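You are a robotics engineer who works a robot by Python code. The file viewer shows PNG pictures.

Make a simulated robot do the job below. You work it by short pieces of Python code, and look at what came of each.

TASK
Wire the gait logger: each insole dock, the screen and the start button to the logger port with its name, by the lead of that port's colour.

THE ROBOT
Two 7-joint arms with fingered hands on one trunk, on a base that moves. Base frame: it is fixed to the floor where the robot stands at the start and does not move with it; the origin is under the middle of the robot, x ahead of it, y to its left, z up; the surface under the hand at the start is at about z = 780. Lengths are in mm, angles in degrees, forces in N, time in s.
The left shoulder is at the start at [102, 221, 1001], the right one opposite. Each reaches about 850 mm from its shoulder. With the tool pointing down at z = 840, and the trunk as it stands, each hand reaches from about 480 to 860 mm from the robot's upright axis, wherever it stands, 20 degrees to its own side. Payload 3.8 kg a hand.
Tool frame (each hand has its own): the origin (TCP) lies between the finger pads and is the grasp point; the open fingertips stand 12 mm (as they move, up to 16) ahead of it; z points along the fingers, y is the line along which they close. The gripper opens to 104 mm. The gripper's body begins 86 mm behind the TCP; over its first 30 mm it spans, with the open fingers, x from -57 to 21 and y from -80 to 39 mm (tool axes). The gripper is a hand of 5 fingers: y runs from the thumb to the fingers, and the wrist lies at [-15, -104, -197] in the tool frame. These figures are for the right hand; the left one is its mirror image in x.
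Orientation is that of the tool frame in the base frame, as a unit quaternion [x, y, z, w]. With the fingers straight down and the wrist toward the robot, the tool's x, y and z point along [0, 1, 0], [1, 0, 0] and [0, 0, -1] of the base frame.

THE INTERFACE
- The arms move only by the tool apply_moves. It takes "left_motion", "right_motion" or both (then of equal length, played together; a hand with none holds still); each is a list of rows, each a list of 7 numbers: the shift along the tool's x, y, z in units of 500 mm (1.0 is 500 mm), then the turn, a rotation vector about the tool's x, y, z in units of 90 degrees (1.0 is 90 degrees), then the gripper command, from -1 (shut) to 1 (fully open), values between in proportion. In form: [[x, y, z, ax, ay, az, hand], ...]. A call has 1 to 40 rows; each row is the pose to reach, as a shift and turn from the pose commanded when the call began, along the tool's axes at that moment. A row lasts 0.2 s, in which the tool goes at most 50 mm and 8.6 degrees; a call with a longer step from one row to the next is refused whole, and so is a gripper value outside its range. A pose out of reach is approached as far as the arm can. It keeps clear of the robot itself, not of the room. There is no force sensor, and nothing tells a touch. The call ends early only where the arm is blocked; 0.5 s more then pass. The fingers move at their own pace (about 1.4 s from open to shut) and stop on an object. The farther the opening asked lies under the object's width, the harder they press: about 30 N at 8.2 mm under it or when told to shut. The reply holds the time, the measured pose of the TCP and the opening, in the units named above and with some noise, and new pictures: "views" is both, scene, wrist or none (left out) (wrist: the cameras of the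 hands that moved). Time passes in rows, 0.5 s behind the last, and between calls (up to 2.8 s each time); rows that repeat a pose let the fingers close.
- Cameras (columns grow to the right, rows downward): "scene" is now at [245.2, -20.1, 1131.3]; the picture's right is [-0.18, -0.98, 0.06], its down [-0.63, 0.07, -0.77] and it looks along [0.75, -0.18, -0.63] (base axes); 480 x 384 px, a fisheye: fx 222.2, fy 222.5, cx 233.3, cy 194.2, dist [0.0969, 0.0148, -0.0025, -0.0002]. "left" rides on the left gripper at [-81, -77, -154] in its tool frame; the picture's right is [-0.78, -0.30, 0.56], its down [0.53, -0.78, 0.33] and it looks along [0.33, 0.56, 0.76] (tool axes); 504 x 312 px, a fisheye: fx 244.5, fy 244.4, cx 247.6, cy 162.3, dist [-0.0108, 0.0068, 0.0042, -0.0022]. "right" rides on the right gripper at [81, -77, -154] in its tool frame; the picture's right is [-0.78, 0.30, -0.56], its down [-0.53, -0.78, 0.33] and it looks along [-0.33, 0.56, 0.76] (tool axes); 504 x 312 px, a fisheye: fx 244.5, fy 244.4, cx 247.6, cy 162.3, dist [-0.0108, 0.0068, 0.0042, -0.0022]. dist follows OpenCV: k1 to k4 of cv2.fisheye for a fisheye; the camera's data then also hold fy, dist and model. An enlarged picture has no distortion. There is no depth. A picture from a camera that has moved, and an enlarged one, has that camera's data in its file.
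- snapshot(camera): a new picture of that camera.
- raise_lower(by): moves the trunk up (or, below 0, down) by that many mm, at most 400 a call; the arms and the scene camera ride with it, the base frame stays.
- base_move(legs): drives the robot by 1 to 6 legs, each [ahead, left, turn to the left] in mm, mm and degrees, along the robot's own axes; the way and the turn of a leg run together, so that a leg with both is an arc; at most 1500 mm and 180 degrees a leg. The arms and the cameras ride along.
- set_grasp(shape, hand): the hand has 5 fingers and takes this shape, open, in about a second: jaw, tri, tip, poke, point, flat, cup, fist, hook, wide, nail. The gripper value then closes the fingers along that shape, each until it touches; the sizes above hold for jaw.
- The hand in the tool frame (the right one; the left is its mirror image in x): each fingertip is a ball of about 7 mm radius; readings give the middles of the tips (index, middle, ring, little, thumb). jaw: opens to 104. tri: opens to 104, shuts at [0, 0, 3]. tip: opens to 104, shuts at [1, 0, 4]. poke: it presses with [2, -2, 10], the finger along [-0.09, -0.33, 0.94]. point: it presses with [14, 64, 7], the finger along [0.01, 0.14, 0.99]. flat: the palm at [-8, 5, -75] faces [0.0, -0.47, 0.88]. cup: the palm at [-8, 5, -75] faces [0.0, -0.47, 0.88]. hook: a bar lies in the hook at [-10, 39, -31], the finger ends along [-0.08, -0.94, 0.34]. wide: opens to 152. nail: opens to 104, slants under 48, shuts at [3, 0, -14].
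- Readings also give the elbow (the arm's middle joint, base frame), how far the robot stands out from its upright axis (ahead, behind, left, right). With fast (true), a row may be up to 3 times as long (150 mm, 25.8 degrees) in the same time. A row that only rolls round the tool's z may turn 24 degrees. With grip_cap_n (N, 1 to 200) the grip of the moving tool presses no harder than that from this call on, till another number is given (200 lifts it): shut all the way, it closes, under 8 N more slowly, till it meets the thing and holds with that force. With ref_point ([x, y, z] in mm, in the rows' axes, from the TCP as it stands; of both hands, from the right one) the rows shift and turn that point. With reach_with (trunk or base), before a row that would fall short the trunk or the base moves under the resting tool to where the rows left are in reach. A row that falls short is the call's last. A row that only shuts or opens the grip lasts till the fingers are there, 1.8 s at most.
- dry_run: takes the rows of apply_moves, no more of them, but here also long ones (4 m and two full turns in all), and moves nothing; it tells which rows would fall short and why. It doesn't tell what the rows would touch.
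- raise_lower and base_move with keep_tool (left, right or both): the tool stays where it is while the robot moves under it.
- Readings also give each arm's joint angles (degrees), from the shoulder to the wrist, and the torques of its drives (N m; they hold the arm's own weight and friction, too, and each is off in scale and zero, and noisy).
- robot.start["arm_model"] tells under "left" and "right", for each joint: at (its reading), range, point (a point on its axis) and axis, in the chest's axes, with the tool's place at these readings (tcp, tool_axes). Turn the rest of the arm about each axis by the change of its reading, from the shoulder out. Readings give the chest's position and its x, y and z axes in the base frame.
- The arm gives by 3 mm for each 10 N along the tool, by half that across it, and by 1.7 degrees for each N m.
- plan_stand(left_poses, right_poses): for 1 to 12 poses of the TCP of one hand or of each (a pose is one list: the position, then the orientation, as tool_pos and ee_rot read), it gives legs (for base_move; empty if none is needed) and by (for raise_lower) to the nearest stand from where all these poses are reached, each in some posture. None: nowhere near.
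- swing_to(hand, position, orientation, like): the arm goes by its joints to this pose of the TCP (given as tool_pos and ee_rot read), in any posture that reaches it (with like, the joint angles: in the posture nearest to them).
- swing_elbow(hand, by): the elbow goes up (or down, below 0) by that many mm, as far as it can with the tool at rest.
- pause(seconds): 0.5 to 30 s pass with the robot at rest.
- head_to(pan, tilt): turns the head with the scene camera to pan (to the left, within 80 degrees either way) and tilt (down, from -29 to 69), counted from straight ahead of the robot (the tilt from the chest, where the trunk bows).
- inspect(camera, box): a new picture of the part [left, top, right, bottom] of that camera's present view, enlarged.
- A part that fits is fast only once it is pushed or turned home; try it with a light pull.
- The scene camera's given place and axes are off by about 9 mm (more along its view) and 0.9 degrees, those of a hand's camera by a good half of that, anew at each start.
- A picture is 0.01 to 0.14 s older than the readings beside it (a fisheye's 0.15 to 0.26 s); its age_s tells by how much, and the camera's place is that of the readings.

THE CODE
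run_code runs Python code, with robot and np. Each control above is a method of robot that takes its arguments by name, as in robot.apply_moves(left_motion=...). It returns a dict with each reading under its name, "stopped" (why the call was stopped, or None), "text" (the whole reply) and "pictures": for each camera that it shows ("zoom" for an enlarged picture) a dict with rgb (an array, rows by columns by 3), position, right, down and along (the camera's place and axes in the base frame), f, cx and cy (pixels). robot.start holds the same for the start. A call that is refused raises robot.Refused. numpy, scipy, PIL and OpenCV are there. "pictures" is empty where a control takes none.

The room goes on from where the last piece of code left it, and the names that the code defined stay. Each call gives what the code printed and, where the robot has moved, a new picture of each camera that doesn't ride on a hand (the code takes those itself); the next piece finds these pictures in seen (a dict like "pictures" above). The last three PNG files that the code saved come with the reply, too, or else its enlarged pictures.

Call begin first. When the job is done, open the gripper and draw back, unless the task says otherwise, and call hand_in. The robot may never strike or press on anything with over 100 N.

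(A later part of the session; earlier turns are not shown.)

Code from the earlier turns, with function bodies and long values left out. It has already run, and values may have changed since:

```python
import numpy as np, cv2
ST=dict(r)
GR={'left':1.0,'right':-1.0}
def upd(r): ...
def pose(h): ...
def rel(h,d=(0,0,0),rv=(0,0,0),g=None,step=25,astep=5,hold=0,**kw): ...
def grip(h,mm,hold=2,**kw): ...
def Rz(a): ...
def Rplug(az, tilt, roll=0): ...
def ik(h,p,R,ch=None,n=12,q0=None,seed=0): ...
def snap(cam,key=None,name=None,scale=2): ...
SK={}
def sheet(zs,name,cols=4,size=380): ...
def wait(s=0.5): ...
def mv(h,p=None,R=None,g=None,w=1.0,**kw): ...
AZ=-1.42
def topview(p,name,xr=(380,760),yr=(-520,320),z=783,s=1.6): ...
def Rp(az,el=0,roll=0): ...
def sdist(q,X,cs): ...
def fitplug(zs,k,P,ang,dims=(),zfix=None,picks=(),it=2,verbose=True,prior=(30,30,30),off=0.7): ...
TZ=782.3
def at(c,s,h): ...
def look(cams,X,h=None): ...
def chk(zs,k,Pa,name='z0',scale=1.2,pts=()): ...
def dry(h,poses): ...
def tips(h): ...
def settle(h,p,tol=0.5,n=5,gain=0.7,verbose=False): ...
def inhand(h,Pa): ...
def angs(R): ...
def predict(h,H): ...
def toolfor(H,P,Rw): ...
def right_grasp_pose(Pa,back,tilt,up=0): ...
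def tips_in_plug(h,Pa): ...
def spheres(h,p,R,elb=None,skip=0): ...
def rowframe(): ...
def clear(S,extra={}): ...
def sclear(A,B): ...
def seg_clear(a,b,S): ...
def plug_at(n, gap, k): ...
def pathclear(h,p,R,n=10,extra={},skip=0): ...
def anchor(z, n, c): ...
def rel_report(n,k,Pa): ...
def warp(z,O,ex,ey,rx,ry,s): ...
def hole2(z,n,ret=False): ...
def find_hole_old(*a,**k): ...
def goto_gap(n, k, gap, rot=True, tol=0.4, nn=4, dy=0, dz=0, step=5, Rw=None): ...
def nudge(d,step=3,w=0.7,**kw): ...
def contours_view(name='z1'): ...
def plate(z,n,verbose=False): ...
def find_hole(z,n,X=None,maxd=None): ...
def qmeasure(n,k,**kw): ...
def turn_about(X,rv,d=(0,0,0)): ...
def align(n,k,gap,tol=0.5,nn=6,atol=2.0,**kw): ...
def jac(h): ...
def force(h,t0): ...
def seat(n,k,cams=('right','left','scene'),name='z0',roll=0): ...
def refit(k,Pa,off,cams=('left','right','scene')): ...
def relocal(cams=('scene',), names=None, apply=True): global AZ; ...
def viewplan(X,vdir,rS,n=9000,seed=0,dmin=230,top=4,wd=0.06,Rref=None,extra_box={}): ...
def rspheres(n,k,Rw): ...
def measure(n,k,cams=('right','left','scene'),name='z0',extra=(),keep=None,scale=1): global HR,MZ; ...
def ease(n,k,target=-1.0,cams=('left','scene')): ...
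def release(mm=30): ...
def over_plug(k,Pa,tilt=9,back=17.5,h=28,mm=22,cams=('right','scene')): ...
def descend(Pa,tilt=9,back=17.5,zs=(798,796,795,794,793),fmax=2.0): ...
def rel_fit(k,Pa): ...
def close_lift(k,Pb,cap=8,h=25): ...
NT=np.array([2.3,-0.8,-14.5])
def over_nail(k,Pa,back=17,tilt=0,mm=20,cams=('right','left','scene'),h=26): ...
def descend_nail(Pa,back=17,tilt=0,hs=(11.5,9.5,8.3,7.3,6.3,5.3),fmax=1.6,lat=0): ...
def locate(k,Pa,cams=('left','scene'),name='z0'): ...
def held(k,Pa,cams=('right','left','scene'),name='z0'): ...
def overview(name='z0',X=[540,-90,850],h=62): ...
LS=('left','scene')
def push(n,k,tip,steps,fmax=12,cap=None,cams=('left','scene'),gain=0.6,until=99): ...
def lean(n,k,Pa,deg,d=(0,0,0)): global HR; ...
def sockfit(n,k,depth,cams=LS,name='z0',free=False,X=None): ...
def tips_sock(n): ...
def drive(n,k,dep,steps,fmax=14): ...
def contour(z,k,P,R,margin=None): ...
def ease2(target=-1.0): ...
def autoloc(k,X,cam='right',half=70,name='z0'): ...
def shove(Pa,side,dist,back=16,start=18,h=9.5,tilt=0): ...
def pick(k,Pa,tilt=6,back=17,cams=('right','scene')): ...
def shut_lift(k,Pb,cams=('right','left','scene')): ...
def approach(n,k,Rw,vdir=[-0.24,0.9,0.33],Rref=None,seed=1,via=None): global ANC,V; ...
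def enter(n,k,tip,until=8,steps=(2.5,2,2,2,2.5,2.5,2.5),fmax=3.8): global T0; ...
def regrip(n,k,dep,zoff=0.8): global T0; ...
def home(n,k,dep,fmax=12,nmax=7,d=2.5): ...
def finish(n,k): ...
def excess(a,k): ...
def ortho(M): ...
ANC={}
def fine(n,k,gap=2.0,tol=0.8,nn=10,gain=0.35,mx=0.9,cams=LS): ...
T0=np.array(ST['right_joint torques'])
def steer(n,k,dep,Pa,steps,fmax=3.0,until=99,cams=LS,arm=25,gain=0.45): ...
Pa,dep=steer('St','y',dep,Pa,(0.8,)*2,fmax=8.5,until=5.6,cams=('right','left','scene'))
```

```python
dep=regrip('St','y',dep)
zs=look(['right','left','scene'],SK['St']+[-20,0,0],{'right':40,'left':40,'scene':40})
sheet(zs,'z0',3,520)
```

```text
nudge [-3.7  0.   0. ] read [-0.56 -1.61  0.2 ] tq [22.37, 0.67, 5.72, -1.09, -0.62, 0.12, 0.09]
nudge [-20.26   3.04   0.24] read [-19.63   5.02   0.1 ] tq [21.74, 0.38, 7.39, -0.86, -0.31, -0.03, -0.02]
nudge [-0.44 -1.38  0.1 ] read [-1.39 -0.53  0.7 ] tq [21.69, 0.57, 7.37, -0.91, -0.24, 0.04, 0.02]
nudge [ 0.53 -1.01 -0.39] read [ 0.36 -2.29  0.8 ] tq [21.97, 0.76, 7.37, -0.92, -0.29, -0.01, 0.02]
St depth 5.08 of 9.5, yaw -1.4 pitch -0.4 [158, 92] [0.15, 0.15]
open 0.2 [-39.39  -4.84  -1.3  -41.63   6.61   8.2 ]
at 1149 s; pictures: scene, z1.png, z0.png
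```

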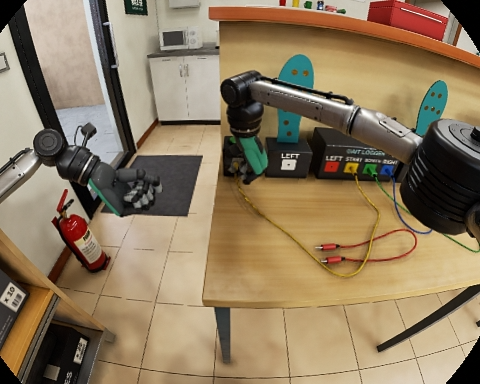

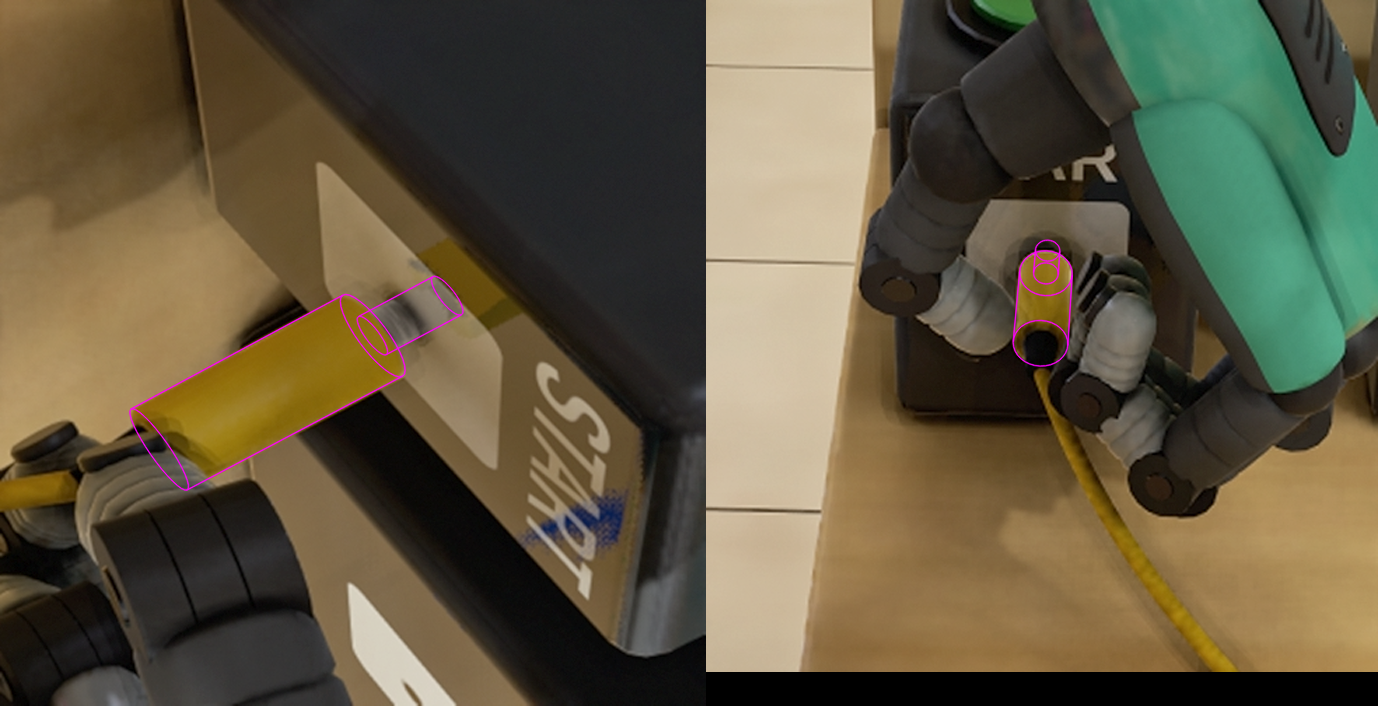

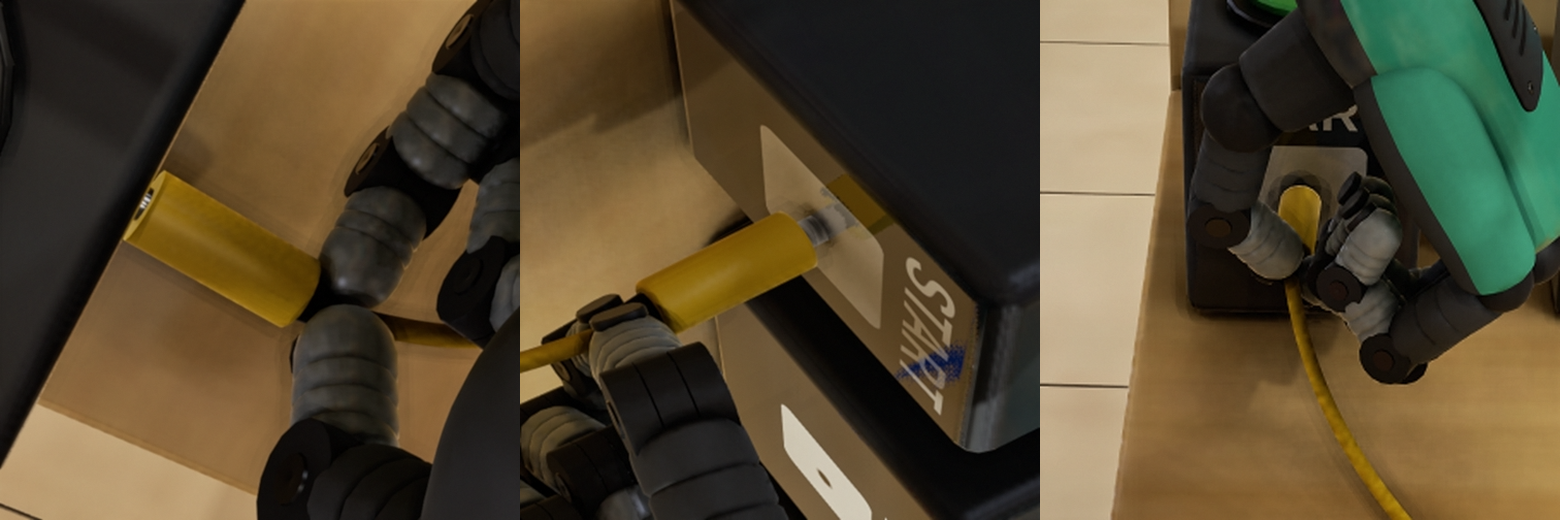

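```python
home('St','y',dep,d=2.2)
```

```text
F [ 2.91 -1.09  1.12] open 0.2 [-38.85  -5.03  -2.4  -41.1    6.42   7.1 ]
F [ 6.01 -0.87  1.88] open 0.2 [-36.16  -3.78  -3.43 -38.63   8.23   5.95]
F [ 8.79 -1.36  1.79] open 0.2 [-37.37  -3.31  -2.43 -39.56   7.25   6.78]
F [13.5  -1.74  2.59] open 0.2 [-36.4   -2.18  -3.43 -38.59   8.37   5.78]
at 1156 s; pictures: scene, z0.png
```

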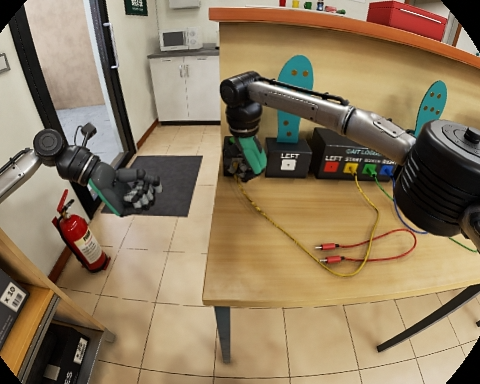

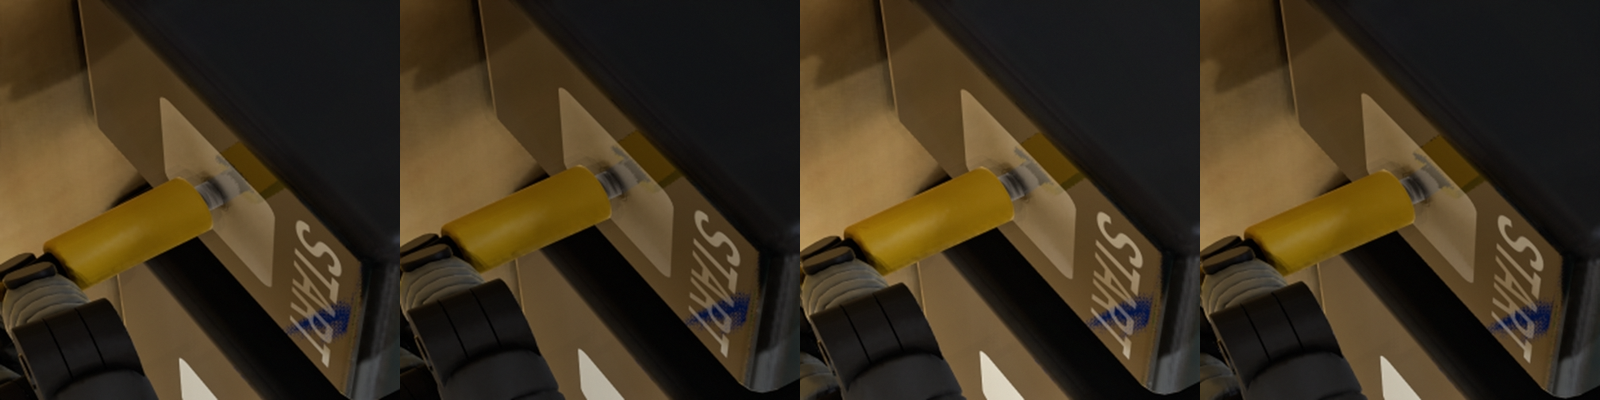

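```python
Pa,dep=sockfit('St','y',5.5,cams=('right','left','scene'));print(force('right',T0),tips_sock('St'),ANC)
zs=look(['left','scene'],SK['St']+[-16,0,0],{'left':30,'scene':26})
sheet(zs,'z1',2,640)
```

```text
St depth 5.27 of 9.5, yaw -6.7 pitch 3.6 [137, 156, 43] [1.0, 0.15, 0.15]
[13.5  -1.74  2.59] [[-36.4   -2.18  -3.43]
 [-38.59   8.37   5.78]] {'left': array([-0.5 , -0.13, -0.02]), 'scene': array([-0.3 , -0.43, -0.27])}
at 1156 s; pictures: z0.png, z1.png
```

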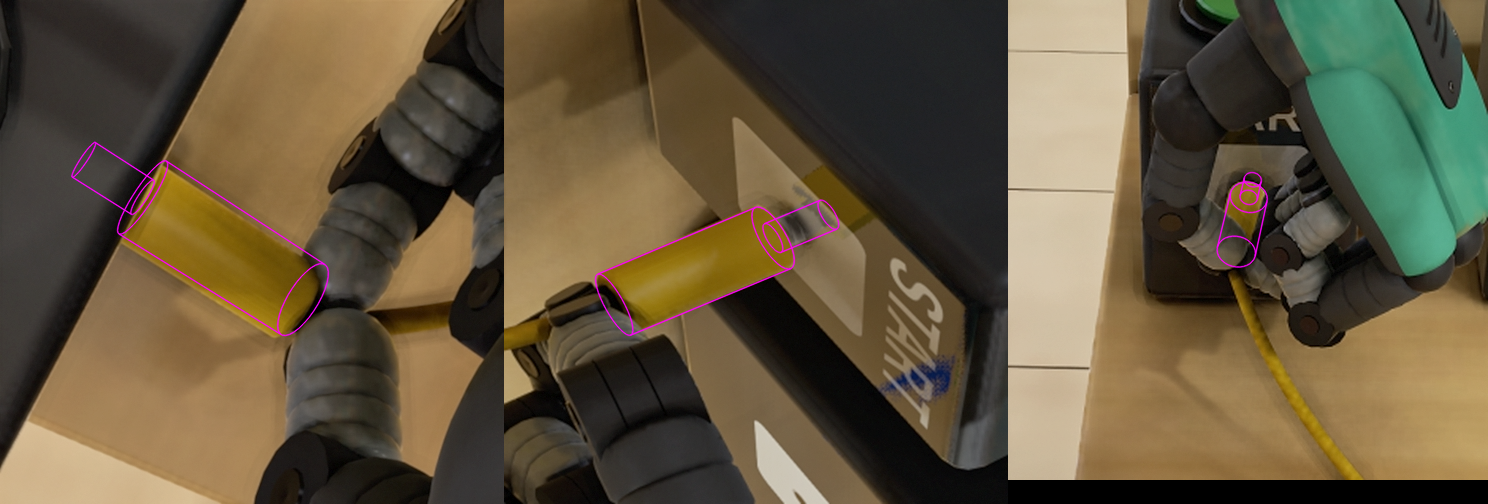

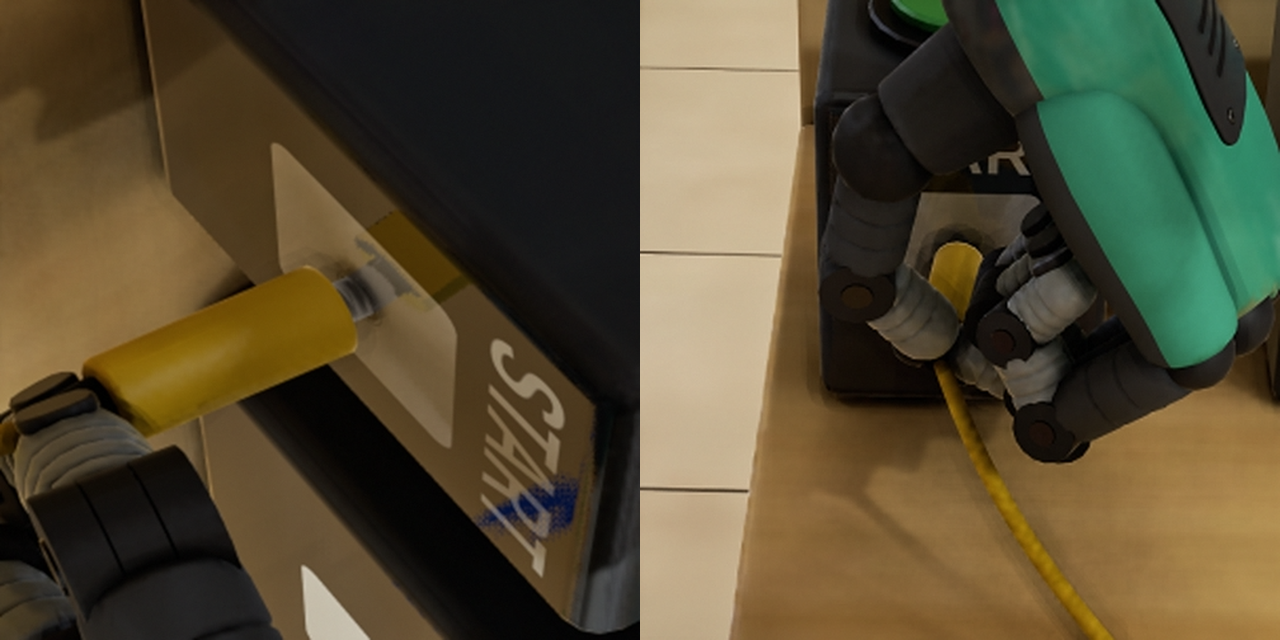

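```python
C3=('right','left','scene')
nudge([-3,-1.5,0.5],step=1)
Pa,dep=sockfit('St','y',dep,cams=C3);print(force('right',T0),tips_sock('St').ravel())
Pa,dep=steer('St','y',dep,Pa,(0,)*3,fmax=12,cams=C3,arm=38,gain=0.4)
```

```text
nudge [-3.  -1.5  0.5] read [-1.94 -2.45  0.7 ] tq [24.3, 2.47, 7.26, -3.12, -2.04, 0.92, 0.36]
St depth 5.37 of 9.5, yaw -5.2 pitch 2.1 [138, 159, 64] [1.0, 0.15, 0.15]
[ 7.1  -2.07  1.55] [-38.32  -4.63  -2.72 -40.54   5.92   6.48]
St depth 5.43 of 9.5, yaw -4.1 pitch 2.0 [154, 161, 67] [1.0, 0.15, 0.15]
    F [ 7.   -2.49  2.13] open 0.2 [-36.44  -6.28  -2.43 -38.67   4.27   6.78]
St depth 5.58 of 9.5, yaw -3.1 pitch 1.0 [146, 164, 64] [1.0, 0.15, 0.15]
    F [ 7.24 -2.64  2.55] open 0.2 [-36.84  -5.99  -1.23 -39.08   4.56   7.98]
St depth 5.68 of 9.5, yaw -2.1 pitch 1.0 [127, 167, 65] [1.0, 0.15, 0.15]
    F [ 6.83 -2.96  2.63] open 0.2 [-37.05  -5.89  -1.83 -39.28   4.65   7.38]
at 1161 s; pictures: scene, z0.png
```

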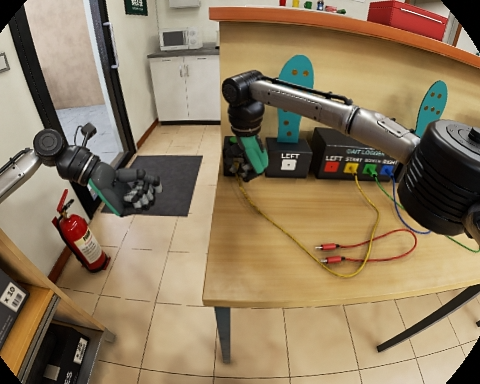

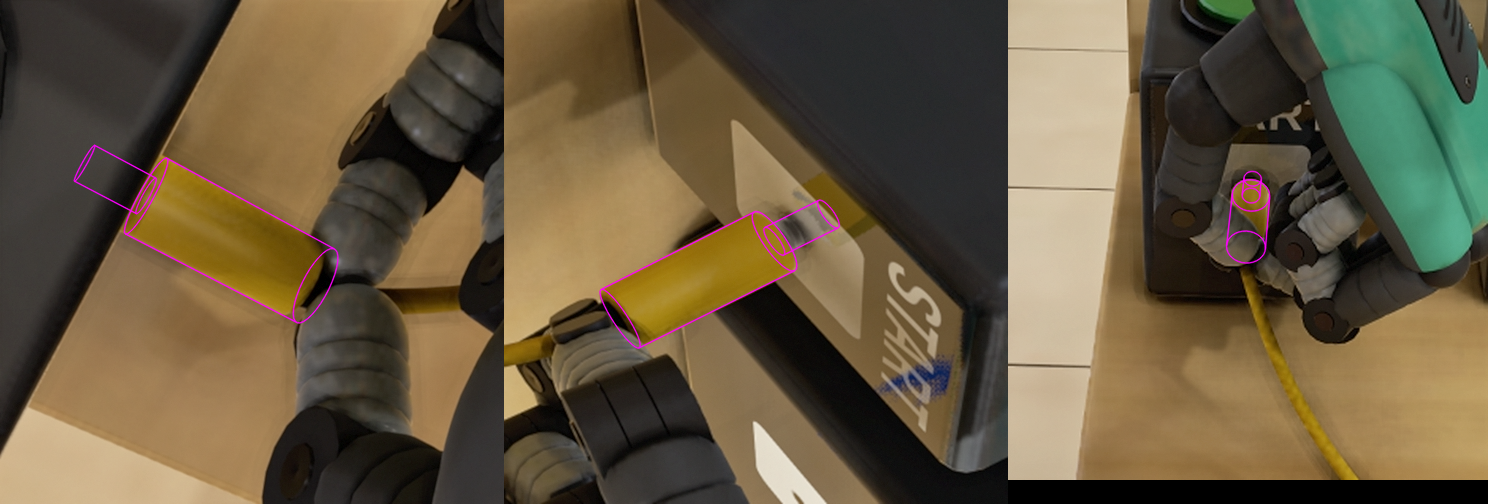

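```python
Pa,dep=steer('St','y',dep,Pa,(0.5,1.2,1.2,1.2,1.2),fmax=12.5,cams=C3,arm=38,gain=0.5)
```

```text
St depth 6.69 of 9.5, yaw -0.5 pitch 0.2 [122, 172, 60] [1.0, 0.15, 0.15]
    F [ 7.29 -2.54  3.14] open 0.2 [-37.43  -7.21  -0.33 -40.85   3.43   8.99]
St depth 8.20 of 9.5, yaw -0.2 pitch 0.0 [119, 167, 59] [1.0, 0.15, 0.15]
    F [ 7.35 -2.63  3.  ] open 0.2 [-34.7   -7.74  -0.83 -38.11   2.9    8.49]
St depth 9.40 of 9.5, yaw 0.4 pitch -0.5 [110, 162, 50] [1.0, 0.15, 0.15]
    F [ 7.31 -2.59  3.67] open 0.2 [-33.63  -7.09   0.6  -37.05   3.57   9.89]
St depth 9.78 of 9.5, yaw -0.2 pitch -0.1 [108, 164, 56] [1.0, 0.15, 0.15]
    F [ 8.52 -2.71  3.33] open 0.2 [-33.24  -6.88   0.3  -36.66   3.78   9.59]
St depth 9.70 of 9.5, yaw 0.0 pitch 0.1 [107, 167, 58] [1.0, 0.15, 0.15]
    F [11.47 -2.7   3.76] open 0.2 [-33.14  -6.88   0.2  -36.56   3.78   9.49]
at 1168 s; pictures: scene, z0.png
```

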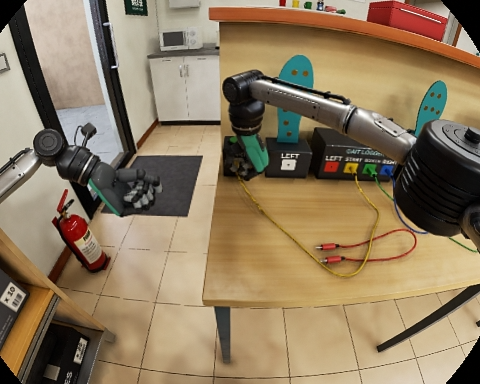

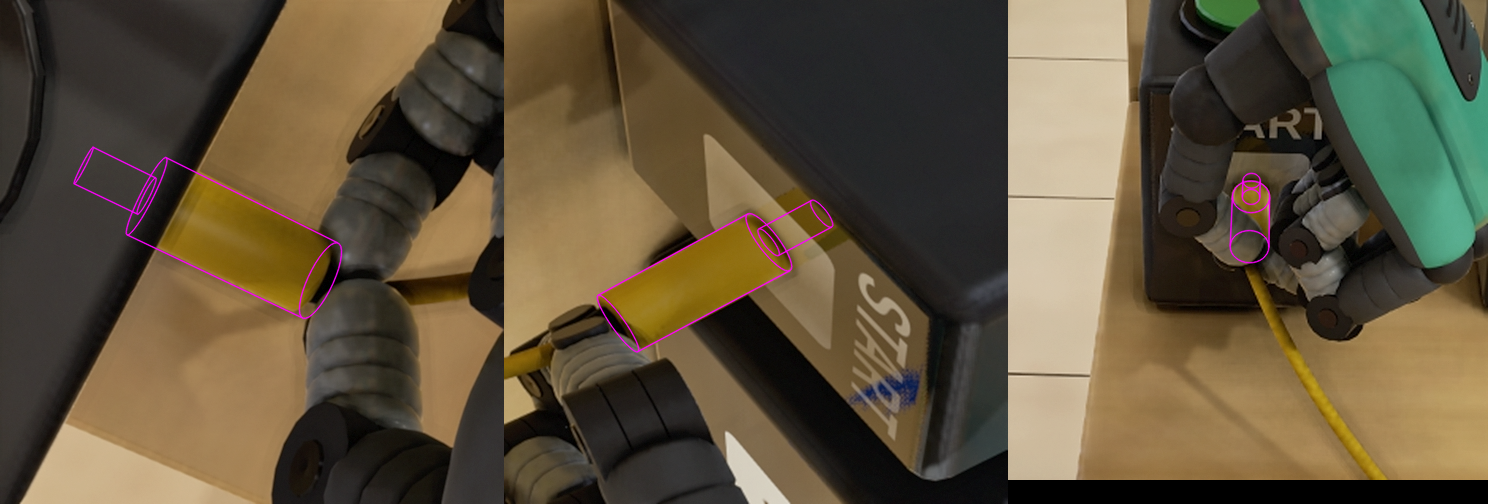

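```python
finish('St','y')
```

```text
pull [-1.81 -2.51  0.98]
St depth 9.65 of 9.5, yaw 1.5 pitch 0.6 [167, 179, 74] [1.0, 0.15, 0.15]
at 1178 s; pictures: scene, z0.png
```

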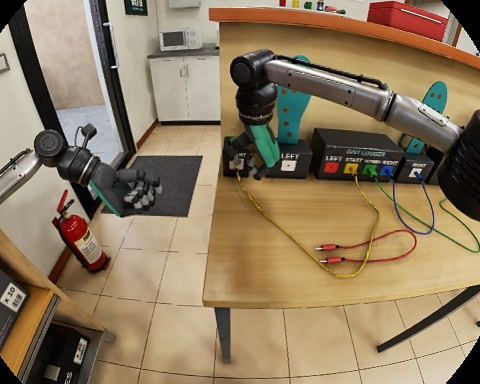

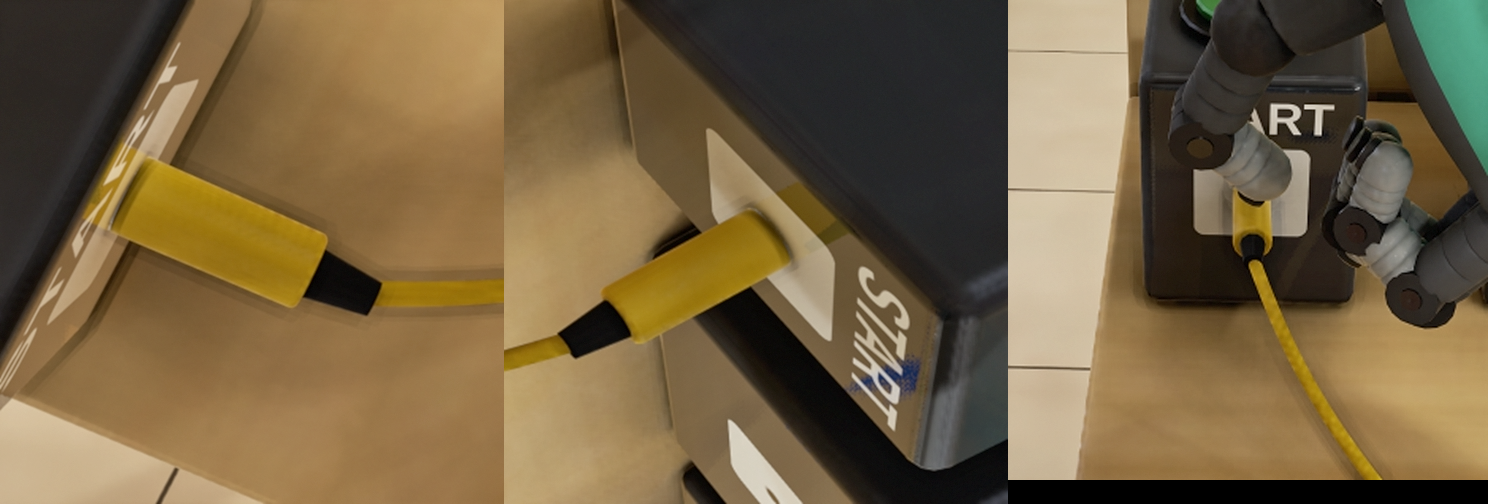

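```python
rel('right',[-40,-20,30],step=15,w=0) if False else rel('right',[-40,-20,30],step=15)
R=Rplug(80,10);p=np.array([480,20,TZ+110])
print(pathclear('right',p,R));dry('right',[(np.array([550,130,900]),Rplug(40,10)),(p,R)])
mv('right',np.array([550,130,900]),Rplug(40,10),step=25,w=0);mv('right',p,R,step=25)
topview(snap('right'),'z0',xr=(380,640),yr=(-120,220),s=4,z=TZ+4)
L=autoloc('r',np.array([480,60,TZ]),half=60,name='z1')
```

```text
((np.float64(82.4), 'insL', 6), 141)
every row is in reach
right fingertips at the last pose, as now bent (base frame): [[497.0, 19.0, 905.0], [474.0, 5.0, 936.0], [468.0, -11.0, 940.0], [465.0, -22.0, 945.0], [463.0, 25.0, 906.0]]
(array([489.18,  81.79, 788.2 ]), array([94.04,  0.  ,  0.  ])) 348
(array([459.48,  80.05, 788.2 ]), array([94.01,  0.  ,  0.  ])) 338
at 1185 s; pictures: scene, z0.png, z1.png
```

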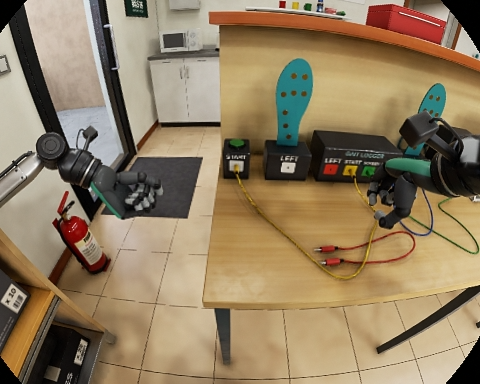

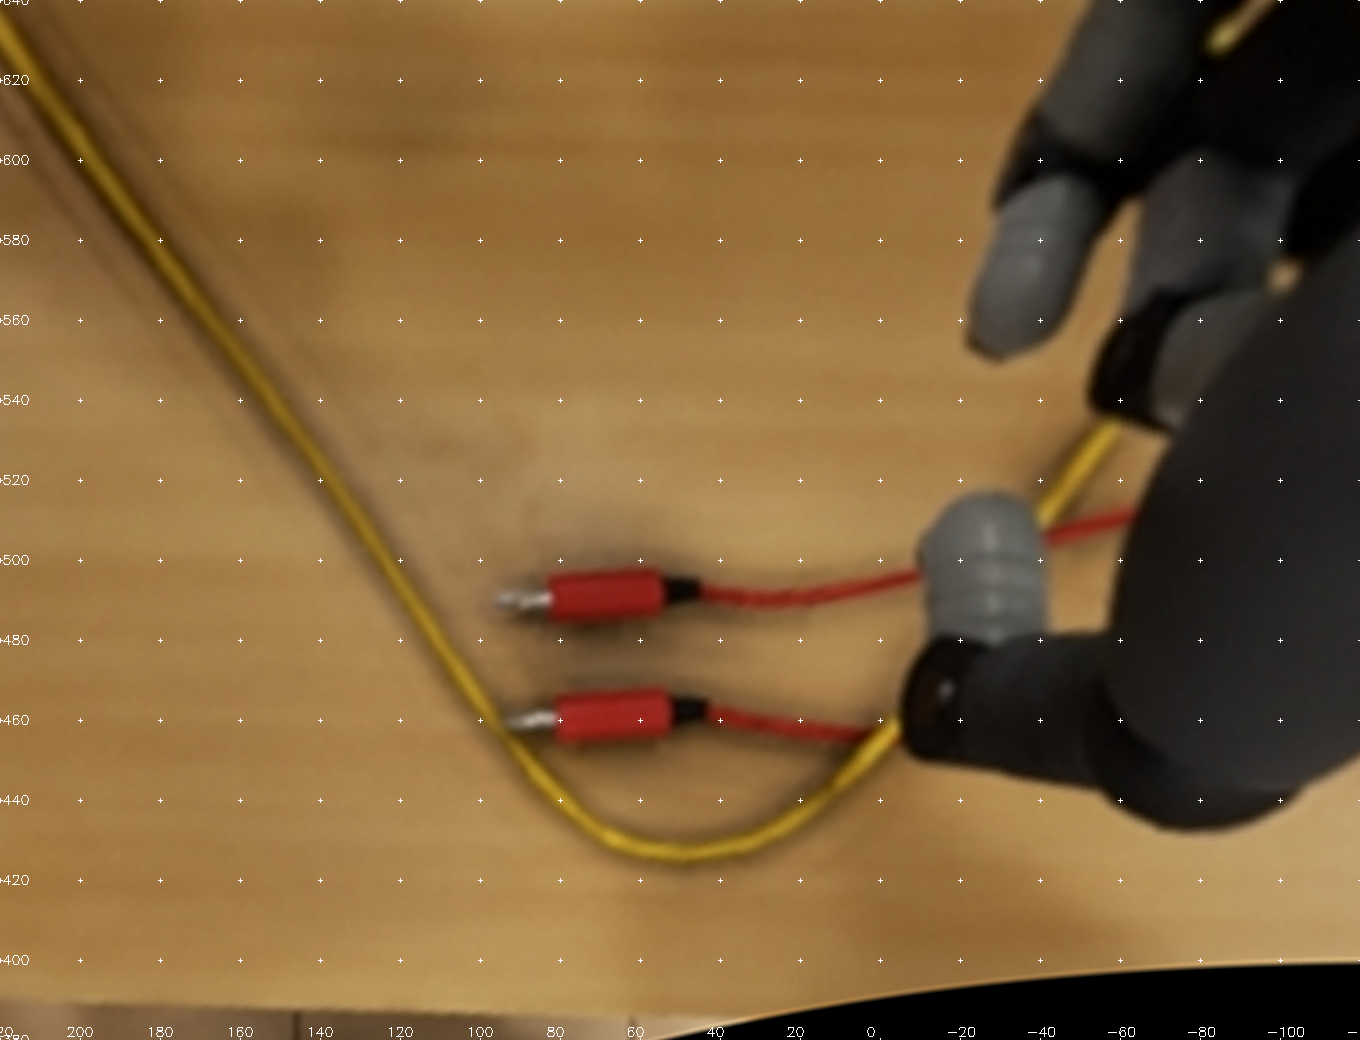

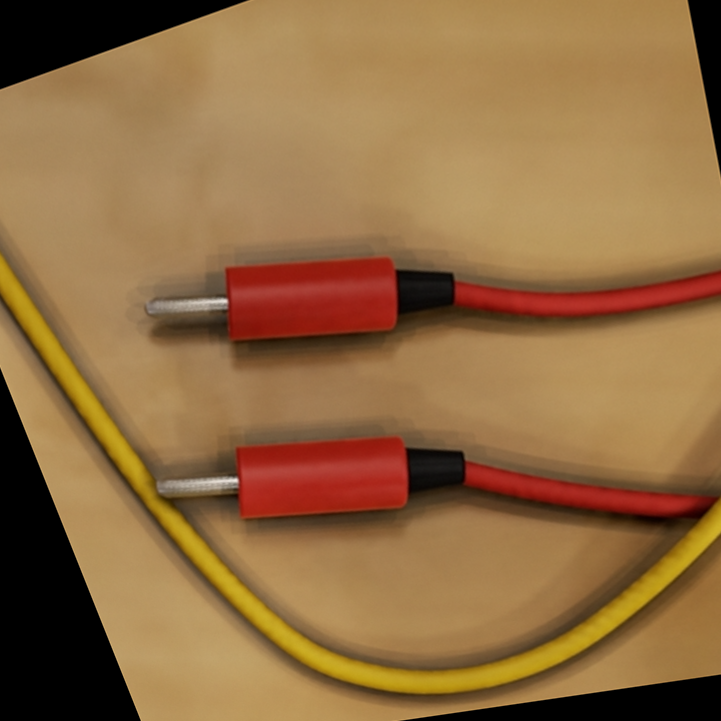

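```python
def shove2(Pa,side,dist,back=16,start=15,h=9.5,tilt=0,roll=0):
    Rw=Rp(Pa[1][0]);c=Pa[0]-back*Rw[:,0];nr=Rw[:,1]*side;R=Rplug(Pa[1][0],tilt,roll);tl=np.array([3.1,-0.1,3.0])
    X=lambda s,h:np.r_[(c+nr*s)[:2],TZ+h]-R@tl
    print(clear(spheres('right',X(dist-13,h),R)[2:]))
    mv('right',X(-start,45),R,step=15,w=0.3);mv('right',X(-start,26),R,step=8,w=0.6);settle('right',X(-start,26),0.8,n=3)
    z0=look(['right'],np.r_[c[:2],TZ+6],{'right':45})[0]
    p=pose('right')[0];rel('right',[0,0,X(0,h)[2]-p[2]],step=3);wait(0.6);print('tip',tips('right')[0]-[0,0,TZ])
    z1=look(['right'],np.r_[c[:2],TZ+6],{'right':45})[0]
    mv('right',X(dist-13,h),R,step=3,w=0.6);mv('right',X(dist-17,50),R,step=8,w=1.5)
    sheet([z0,z1],'z2',2,500)
r1,r2=L
upd(robot.set_grasp(shape='poke',hand='right'));GR['right']=1
print(ST['right_fingertips'])
dry('right',[(np.array([474,66,TZ+12]),Rplug(94,0,-12)),(np.array([545,70,TZ+12]),Rplug(94,0,-12))])
```

```text
[[1.5, 5.4, 5.2], [-8.9, -3.5, -41.8], [-25.4, -6.9, -51.2], [-38.6, -9.6, -56.3], [12.2, 1.7, -38.9]]
right hand would fall short: row 1 (row 1: joint 4 at its end (1 is at the shoulder); short by 46.0 mm and 9.0 degrees; another posture of the arm reaches the last pose; with reach_with the robot looks for a place from which the rows are in reach)
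right fingertips at the last pose, as now bent (base frame): [[552.0, 71.0, 789.0], [534.0, 59.0, 833.0], [529.0, 42.0, 841.0], [527.0, 28.0, 847.0], [538.0, 79.0, 831.0]]
at 1187 s; pictures: scene
```

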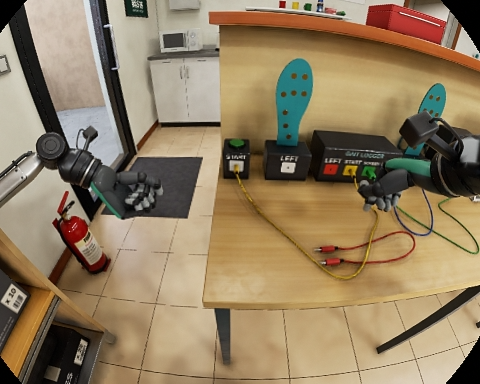

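```python
wait(1.0);print(ST['right_fingertips'],ST['right_opening'])
for az in (4,20):
    R=Rplug(az,0)
    dry('right',[(np.array([474,66,TZ+60]),R),(np.array([474,66,TZ+12]),R),(np.array([545,70,TZ+12]),R),(np.array([444,64,TZ+12]),R)])
    print(pathclear('right',np.array([474,66,TZ+60]),R))
```

```text
[[2.1, 0.6, 3.3], [-9.1, -3.8, -47.2], [-25.0, -6.6, -55.6], [-38.0, -9.2, -60.5], [6.7, -2.6, -40.8]] 0.0
every row is in reach
right fingertips at the last pose, as now bent (base frame): [[446.0, 61.0, 790.0], [434.0, 66.0, 840.0], [418.0, 68.0, 848.0], [405.0, 69.0, 854.0], [449.0, 66.0, 834.0]]
((np.float64(45.1), 'table', 0), 237)
every row is in reach
right fingertips at the last pose, as now bent (base frame): [[446.0, 62.0, 790.0], [434.0, 63.0, 840.0], [418.0, 60.0, 848.0], [405.0, 58.0, 854.0], [448.0, 67.0, 834.0]]
((np.float64(45.1), 'table', 0), 225)
at 1188 s; pictures: scene
```

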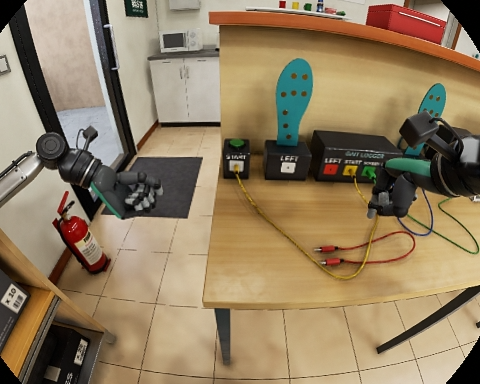

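```python
def shove2(Pa,side,dist,R,back=16,start=15,h=9.5):
    Rw=Rp(Pa[1][0]);c=Pa[0]-back*Rw[:,0];nr=Rw[:,1]*side;tl=np.array([2.6,0.2,3.1])
    X=lambda s,h:np.r_[(c+nr*s)[:2],TZ+h]-R@tl
    print(clear(spheres('right',X(dist-13,h),R)[2:]))
    mv('right',X(-start,55),R,step=15,w=0.3);mv('right',X(-start,24),R,step=8,w=0.6);settle('right',X(-start,24),0.8,n=3)
    z0=look(['right'],np.r_[c[:2],TZ+6],{'right':45})[0]
    p=pose('right')[0];rel('right',[0,0,X(0,h)[2]-p[2]],step=3);wait(0.6);print('tip',tips('right')[0]-[0,0,TZ])
    z1=look(['right'],np.r_[c[:2],TZ+6],{'right':45})[0]
    mv('right',X(dist-13,h),R,step=3,w=0.6);mv('right',X(dist-17,50),R,step=8,w=1.5)
    sheet([z0,z1],'z2',2,500)
shove2(r1,-1,60,Rplug(4,0),back=17)
topview(snap('right'),'z0',xr=(400,660),yr=(-120,220),s=3,z=TZ+4)
L=autoloc('r',np.array([505,60,TZ]),half=80,name='z1')
```

```text
(np.float64(61.7), 'table', 0)
Traceback (most recent call last):
  File "code147", line 11, in <module>
    shove2(r1,-1,60,Rplug(4,0),back=17)
    ~~~~~~^^^^^^^^^^^^^^^^^^^^^^^^^^^^^
  File "code147", line 5, in shove2
    mv('right',X(-start,55),R,step=15,w=0.3);mv('right',X(-start,24),R,step=8,w=0.6);settle('right',X(-start,24),0.8,n=3)
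    ~~^^^^^^^^^^^^^^^^^^^^^^^^^^^^^^^^^^^^^^
  File "code11", line 6, in mv
    if w: wait(w)
          ~~~~^^^
  File "code10", line 2, in wait
    def wait(s=0.5): return upd(robot.pause(seconds=s))
                                ~~~~~~~~~~~^^^^^^^^^^^
Refused: 0.3 is not a number from 0.5 to 30
at 1191 s; pictures: scene
```

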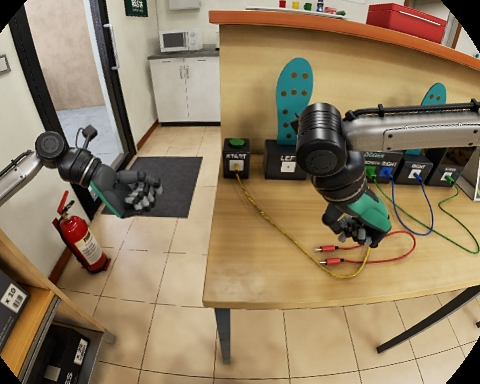

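```python
def shove2(Pa,side,dist,R,back=16,start=15,h=9.5):
    Rw=Rp(Pa[1][0]);c=Pa[0]-back*Rw[:,0];nr=Rw[:,1]*side;tl=np.array([2.6,0.2,3.1])
    X=lambda s,h:np.r_[(c+nr*s)[:2],TZ+h]-R@tl
    print(clear(spheres('right',X(dist-13,h),R)[2:]))
    mv('right',X(-start,55),R,step=15,w=0);mv('right',X(-start,24),R,step=8,w=0.6);settle('right',X(-start,24),0.8,n=3)
    z0=look(['right'],np.r_[c[:2],TZ+6],{'right':45})[0]
    p=pose('right')[0];rel('right',[0,0,X(0,h)[2]-p[2]],step=3);wait(0.6);print('tip',tips('right')[0]-[0,0,TZ])
    z1=look(['right'],np.r_[c[:2],TZ+6],{'right':45})[0]
    mv('right',X(dist-13,h),R,step=3,w=0.6);mv('right',X(dist-17,50),R,step=8,w=1.5)
    sheet([z0,z1],'z2',2,500)
shove2(r1,-1,60,Rplug(4,0),back=17)
topview(snap('right'),'z0',xr=(400,660),yr=(-120,220),s=3,z=TZ+4)
L=autoloc('r',np.array([505,60,TZ]),half=80,name='z1')
```

```text
(np.float64(61.7), 'table', 0)
tip [474.14  63.94   8.7 ]
(array([548.74,  80.29, 788.2 ]), array([83.54,  0.  ,  0.  ])) 299
at 1205 s; pictures: scene, z2.png, z0.png, z1.png
```

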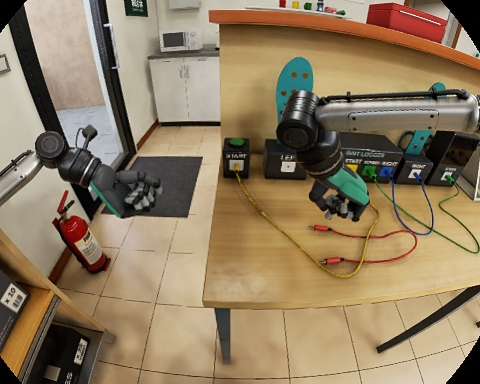

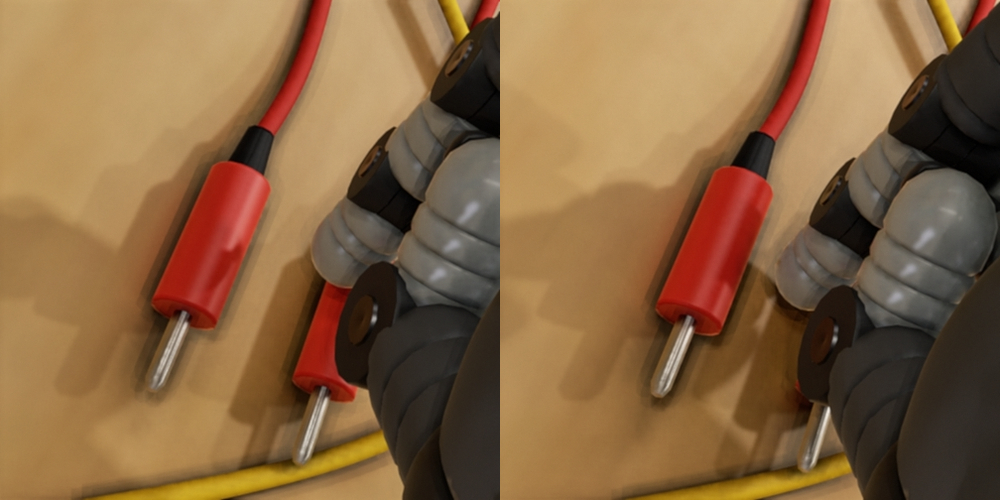

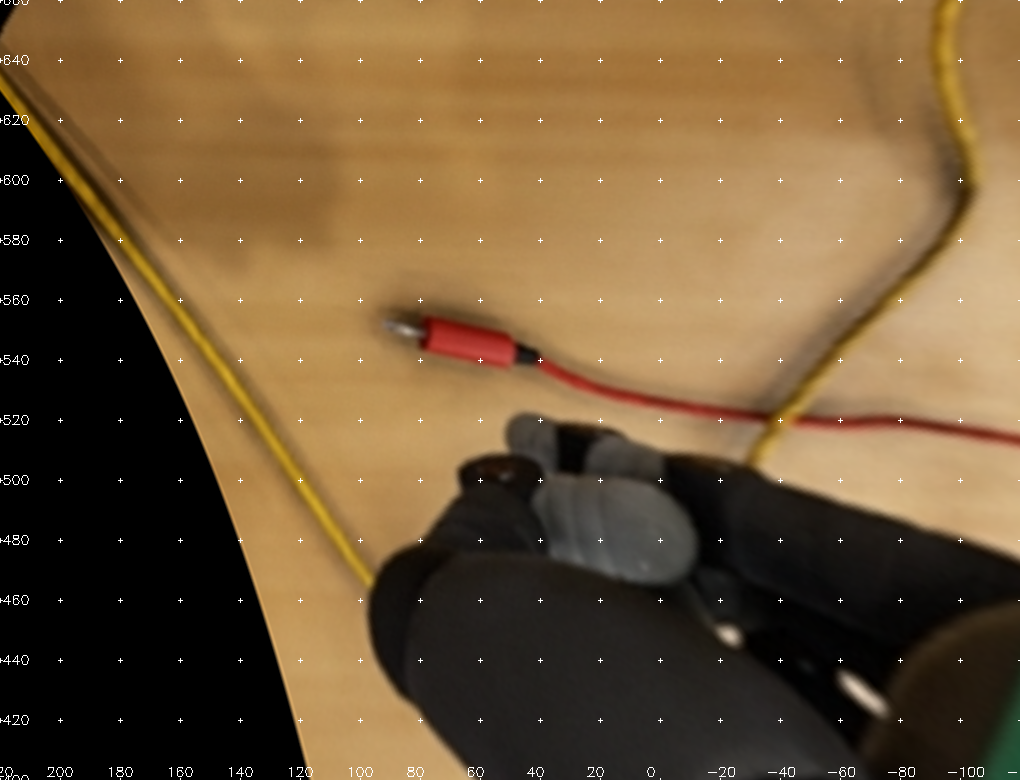

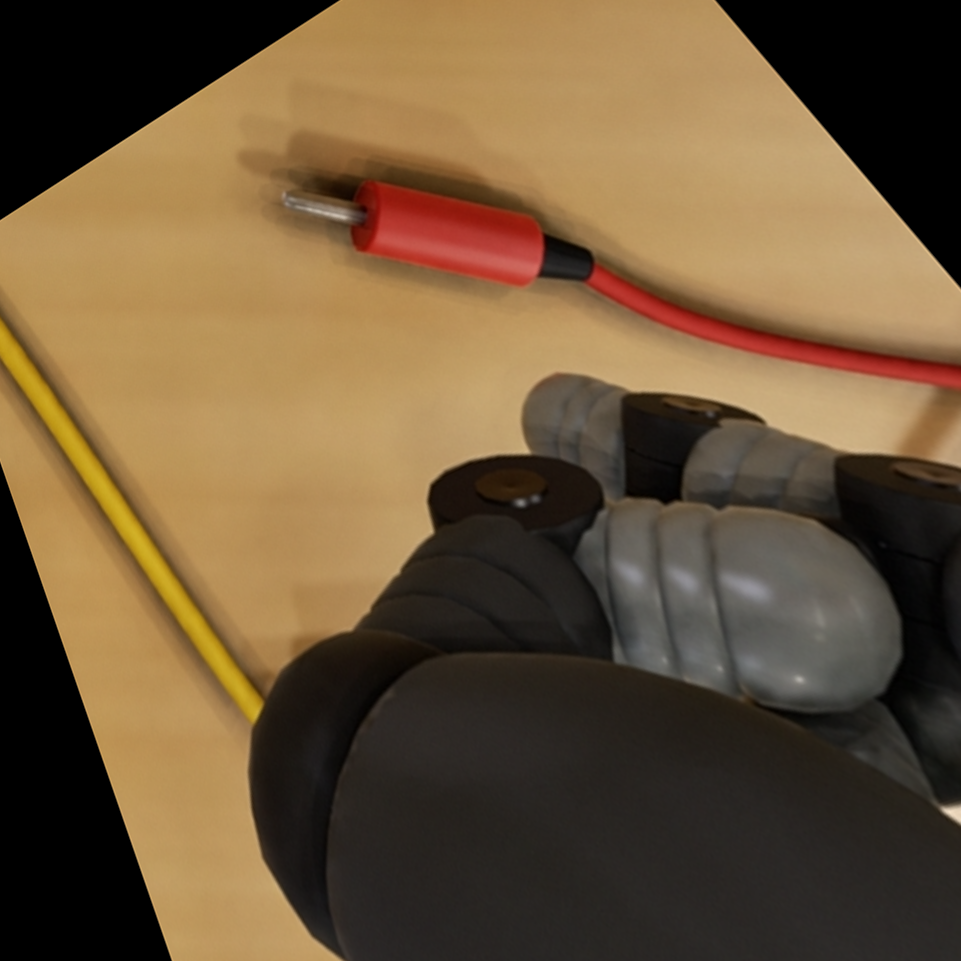

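```python
P=np.array([548.7,80.3,TZ+5.9]);az=79;tilt=21
R=Rplug(az,tilt);tg=P-18*Rp(az)[:,0]
dry('right',[(tg+[0,0,90]-R@NT,Rplug(40,10)),(tg+[0,0,66]-R@NT,R),(tg+[0,0,26]-R@NT,R),(tg-R@NT,R)])
print(clear(spheres('right',tg-R@NT,R)[1:]))
Ht=(R.T@(P-(tg-R@NT)),R.T@Rp(az));print(Ht)
for gap in (40,0,-14,-22):
    p,RR=toolfor(Ht,plug_at('Lr',gap,'r'),Rp(AZ));print(gap,p,clear(spheres('right',p,RR)[3:]),ik('right',p,RR,n=1,q0=ST['right_joint angles']))
for tl in (8,14,21):
  R_=Rplug(az,tl);H_=(R_.T@(P-(tg-R_@NT)),R_.T@Rp(az))
  for gap in (0,-14,-22):
    p,RR=toolfor(H_,plug_at('Le',gap,'r'),Rp(AZ));print('Le',tl,gap,clear(spheres('right',p,RR)[3:]),ik('right',p,RR,n=1,q0=ST['right_joint angles']))
```

```text
every row is in reach
right fingertips at the last pose, as now bent (base frame): [[545.0, 69.0, 773.0], [537.0, 42.0, 816.0], [531.0, 25.0, 817.0], [526.0, 11.0, 818.0], [540.0, 58.0, 816.0]]
(np.float64(-10.4), 'table', 0)
(array([19.1 , -0.8 , -8.05]), array([[ 0.93, -0.  ,  0.36],
       [-0.  , -1.  ,  0.  ],
       [ 0.36,  0.  , -0.93]]))
40 [648.92  -4.81 810.5 ] (np.float64(76.1), 'insL', 3) [(np.float64(13.072737891025), array([ 113.38,   40.09, -100.61,   91.71,   56.6 , -101.93,  147.97]), array([ 339.31, -133.04, 1028.65]))]
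0 [688.91  -5.8  810.5 ] (np.float64(36.1), 'insL', 3) [(np.float64(17.46570554609022), array([ 113.74,   34.16, -102.13,   79.7 ,   57.36,  -97.53,  143.33]), array([ 354.93, -107.21, 1030.98]))]
-14 [702.9   -6.15 810.5 ] (np.float64(22.1), 'insL', 3) [(np.float64(16.294053180516542), array([109.3 ,  32.44, -95.75,  75.04,  52.65, -98.71, 139.56]), array([ 359.95,  -98.97, 1014.37]))]
-22 [710.9   -6.35 810.5 ] (np.float64(14.1), 'insL', 3) [(np.float64(18.631619869524812), array([111.54,  30.79, -99.47,  72.24,  55.38, -96.37, 139.5 ]), array([ 363.28,  -91.61, 1022.9 ]))]
Le 8 0 (np.float64(22.3), 'insL', 3) [(np.float64(12.267752800980404), array([ 115.8 ,    8.28, -107.55,   52.98,   74.61, -102.73,  135.23]), array([ 389.08,   18.72, 1042.29]))]
Le 8 -14 (np.float64(18.6), 'insL', 3) [(np.float64(12.222144579375026), array([ 113.24,    5.37, -104.14,   45.58,   70.39, -102.78,  131.01]), array([ 390.37,   34.1 , 1030.97]))]
Le 8 -22 (np.float64(18.4), 'insL', 3) [(np.float64(12.294003215624414), array([ 111.58,    3.26, -101.41,   40.54,   67.08, -102.71,  128.17]), array([ 390.49,   45.21, 1023.84]))]
Le 14 0 (np.float64(32.2), 'insL', 3) [(np.float64(13.808930817283468), array([ 115.94,   11.95, -106.65,   61.09,   70.52, -101.19,  142.45]), array([ 387.5 ,    0.13, 1043.23]))]
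Le 14 -14 (np.float64(24.0), 'insL', 3) [(np.float64(13.91295385472101), array([ 113.74,    9.68, -103.95,   55.03,   67.36, -101.09,  138.88]), array([ 389.48,   12.07, 1033.54]))]
Le 14 -22 (np.float64(20.7), 'insL', 3) [(np.float64(14.889795239226714), array([ 113.42,    7.91, -104.24,   51.17,   67.32, -100.11,  137.02]), array([ 390.1 ,   21.06, 1031.81]))]
Le 21 0 (np.float64(48.5), 'insL', 3) [(np.float64(15.866250316896114), array([ 116.42,   15.08, -107.32,   68.81,   66.42,  -99.13,  150.44]), array([ 385.07,  -15.84, 1045.01]))]
Le 21 -14 (np.float64(37.5), 'insL', 3) [(np.float64(15.756048608728719), array([ 113.97,   13.39, -104.28,   63.62,   63.23,  -99.24,  147.11]), array([ 387.48,   -6.89, 1034.33]))]
Le 21 -22 (np.float64(31.8), 'insL', 3) [(np.float64(15.810867276578307), array([ 112.59,   12.24, -102.43,   60.42,   61.26,  -99.19,  145.1 ]), array([ 388.64,   -0.85, 1028.36]))]
at 1205 s; pictures: scene
```

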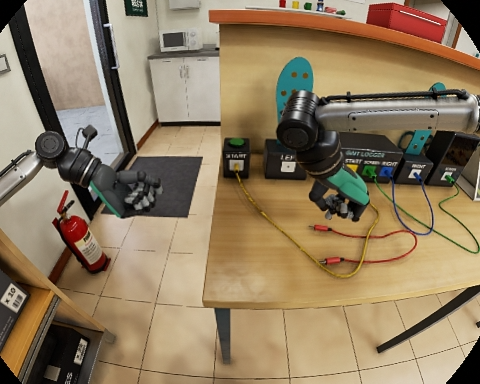

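```python
mv('right',tg+[0,0,90]-R@NT,Rplug(40,10),step=20,w=0)
upd(robot.set_grasp(shape='nail',hand='right'));grip('right',22,grip_cap_n=5)
mv('right',tg+[0,0,66]-R@NT,R,step=20)
L=autoloc('r',P-[0,10,0],half=45,name='z1')
Pa0=L[0];assert abs(Pa0[1][0]-az)<15 and np.linalg.norm(Pa0[0]-P)<10
Pb,t=pick('r',Pa0,tilt=21,back=18);print(Pb,t)
```

```text
(array([550.56,  84.57, 788.2 ]), array([74.14,  0.  ,  0.  ])) 216
r P [548.99  80.32 788.1 ] ang [77.07 -0.04 -0.21] {} off [ 0.   -0.    0.17 -1.47] [(126, 0.05), (67, 0.05)]
11 [ 0.28  1.43 -1.34] F [ 0.06 -0.01  0.07] tips z [8.42 9.86]
8.8 [-0.82  1.03  0.26] F [ 0.83  0.5  -0.97] tips z [7.82 9.26]
7.6 [ 0.28  1.43 -0.64] F [0.   0.03 0.28] tips z [5.72 7.16]
6.6 [0.28 1.43 0.36] F [ 1.03  0.41 -1.04] tips z [5.72 7.16]
5.6 [-0.72 -0.37  0.36] F [ 0.67  0.63 -0.89] tips z [4.72 6.16]
4.6 [-0.72 -0.57  1.66] F [ 0.21  0.44 -3.86] tips z [5.05 6.43]
r P [547.48  79.29 788.11] ang [77.98  0.   -0.09] {} off [ 0. -0.] [(158, 0.1)]
[-17.41 -19.3   -0.76 -39.5    4.06  26.88 -16.38  18.31   0.63]
(array([547.48,  79.29, 788.11]), array([77.98,  0.  ,  0.  ])) [[-17.41 -19.3   -0.76]
 [-16.38  18.31   0.63]]
at 1227 s; pictures: scene, z1.png, z0.png
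```

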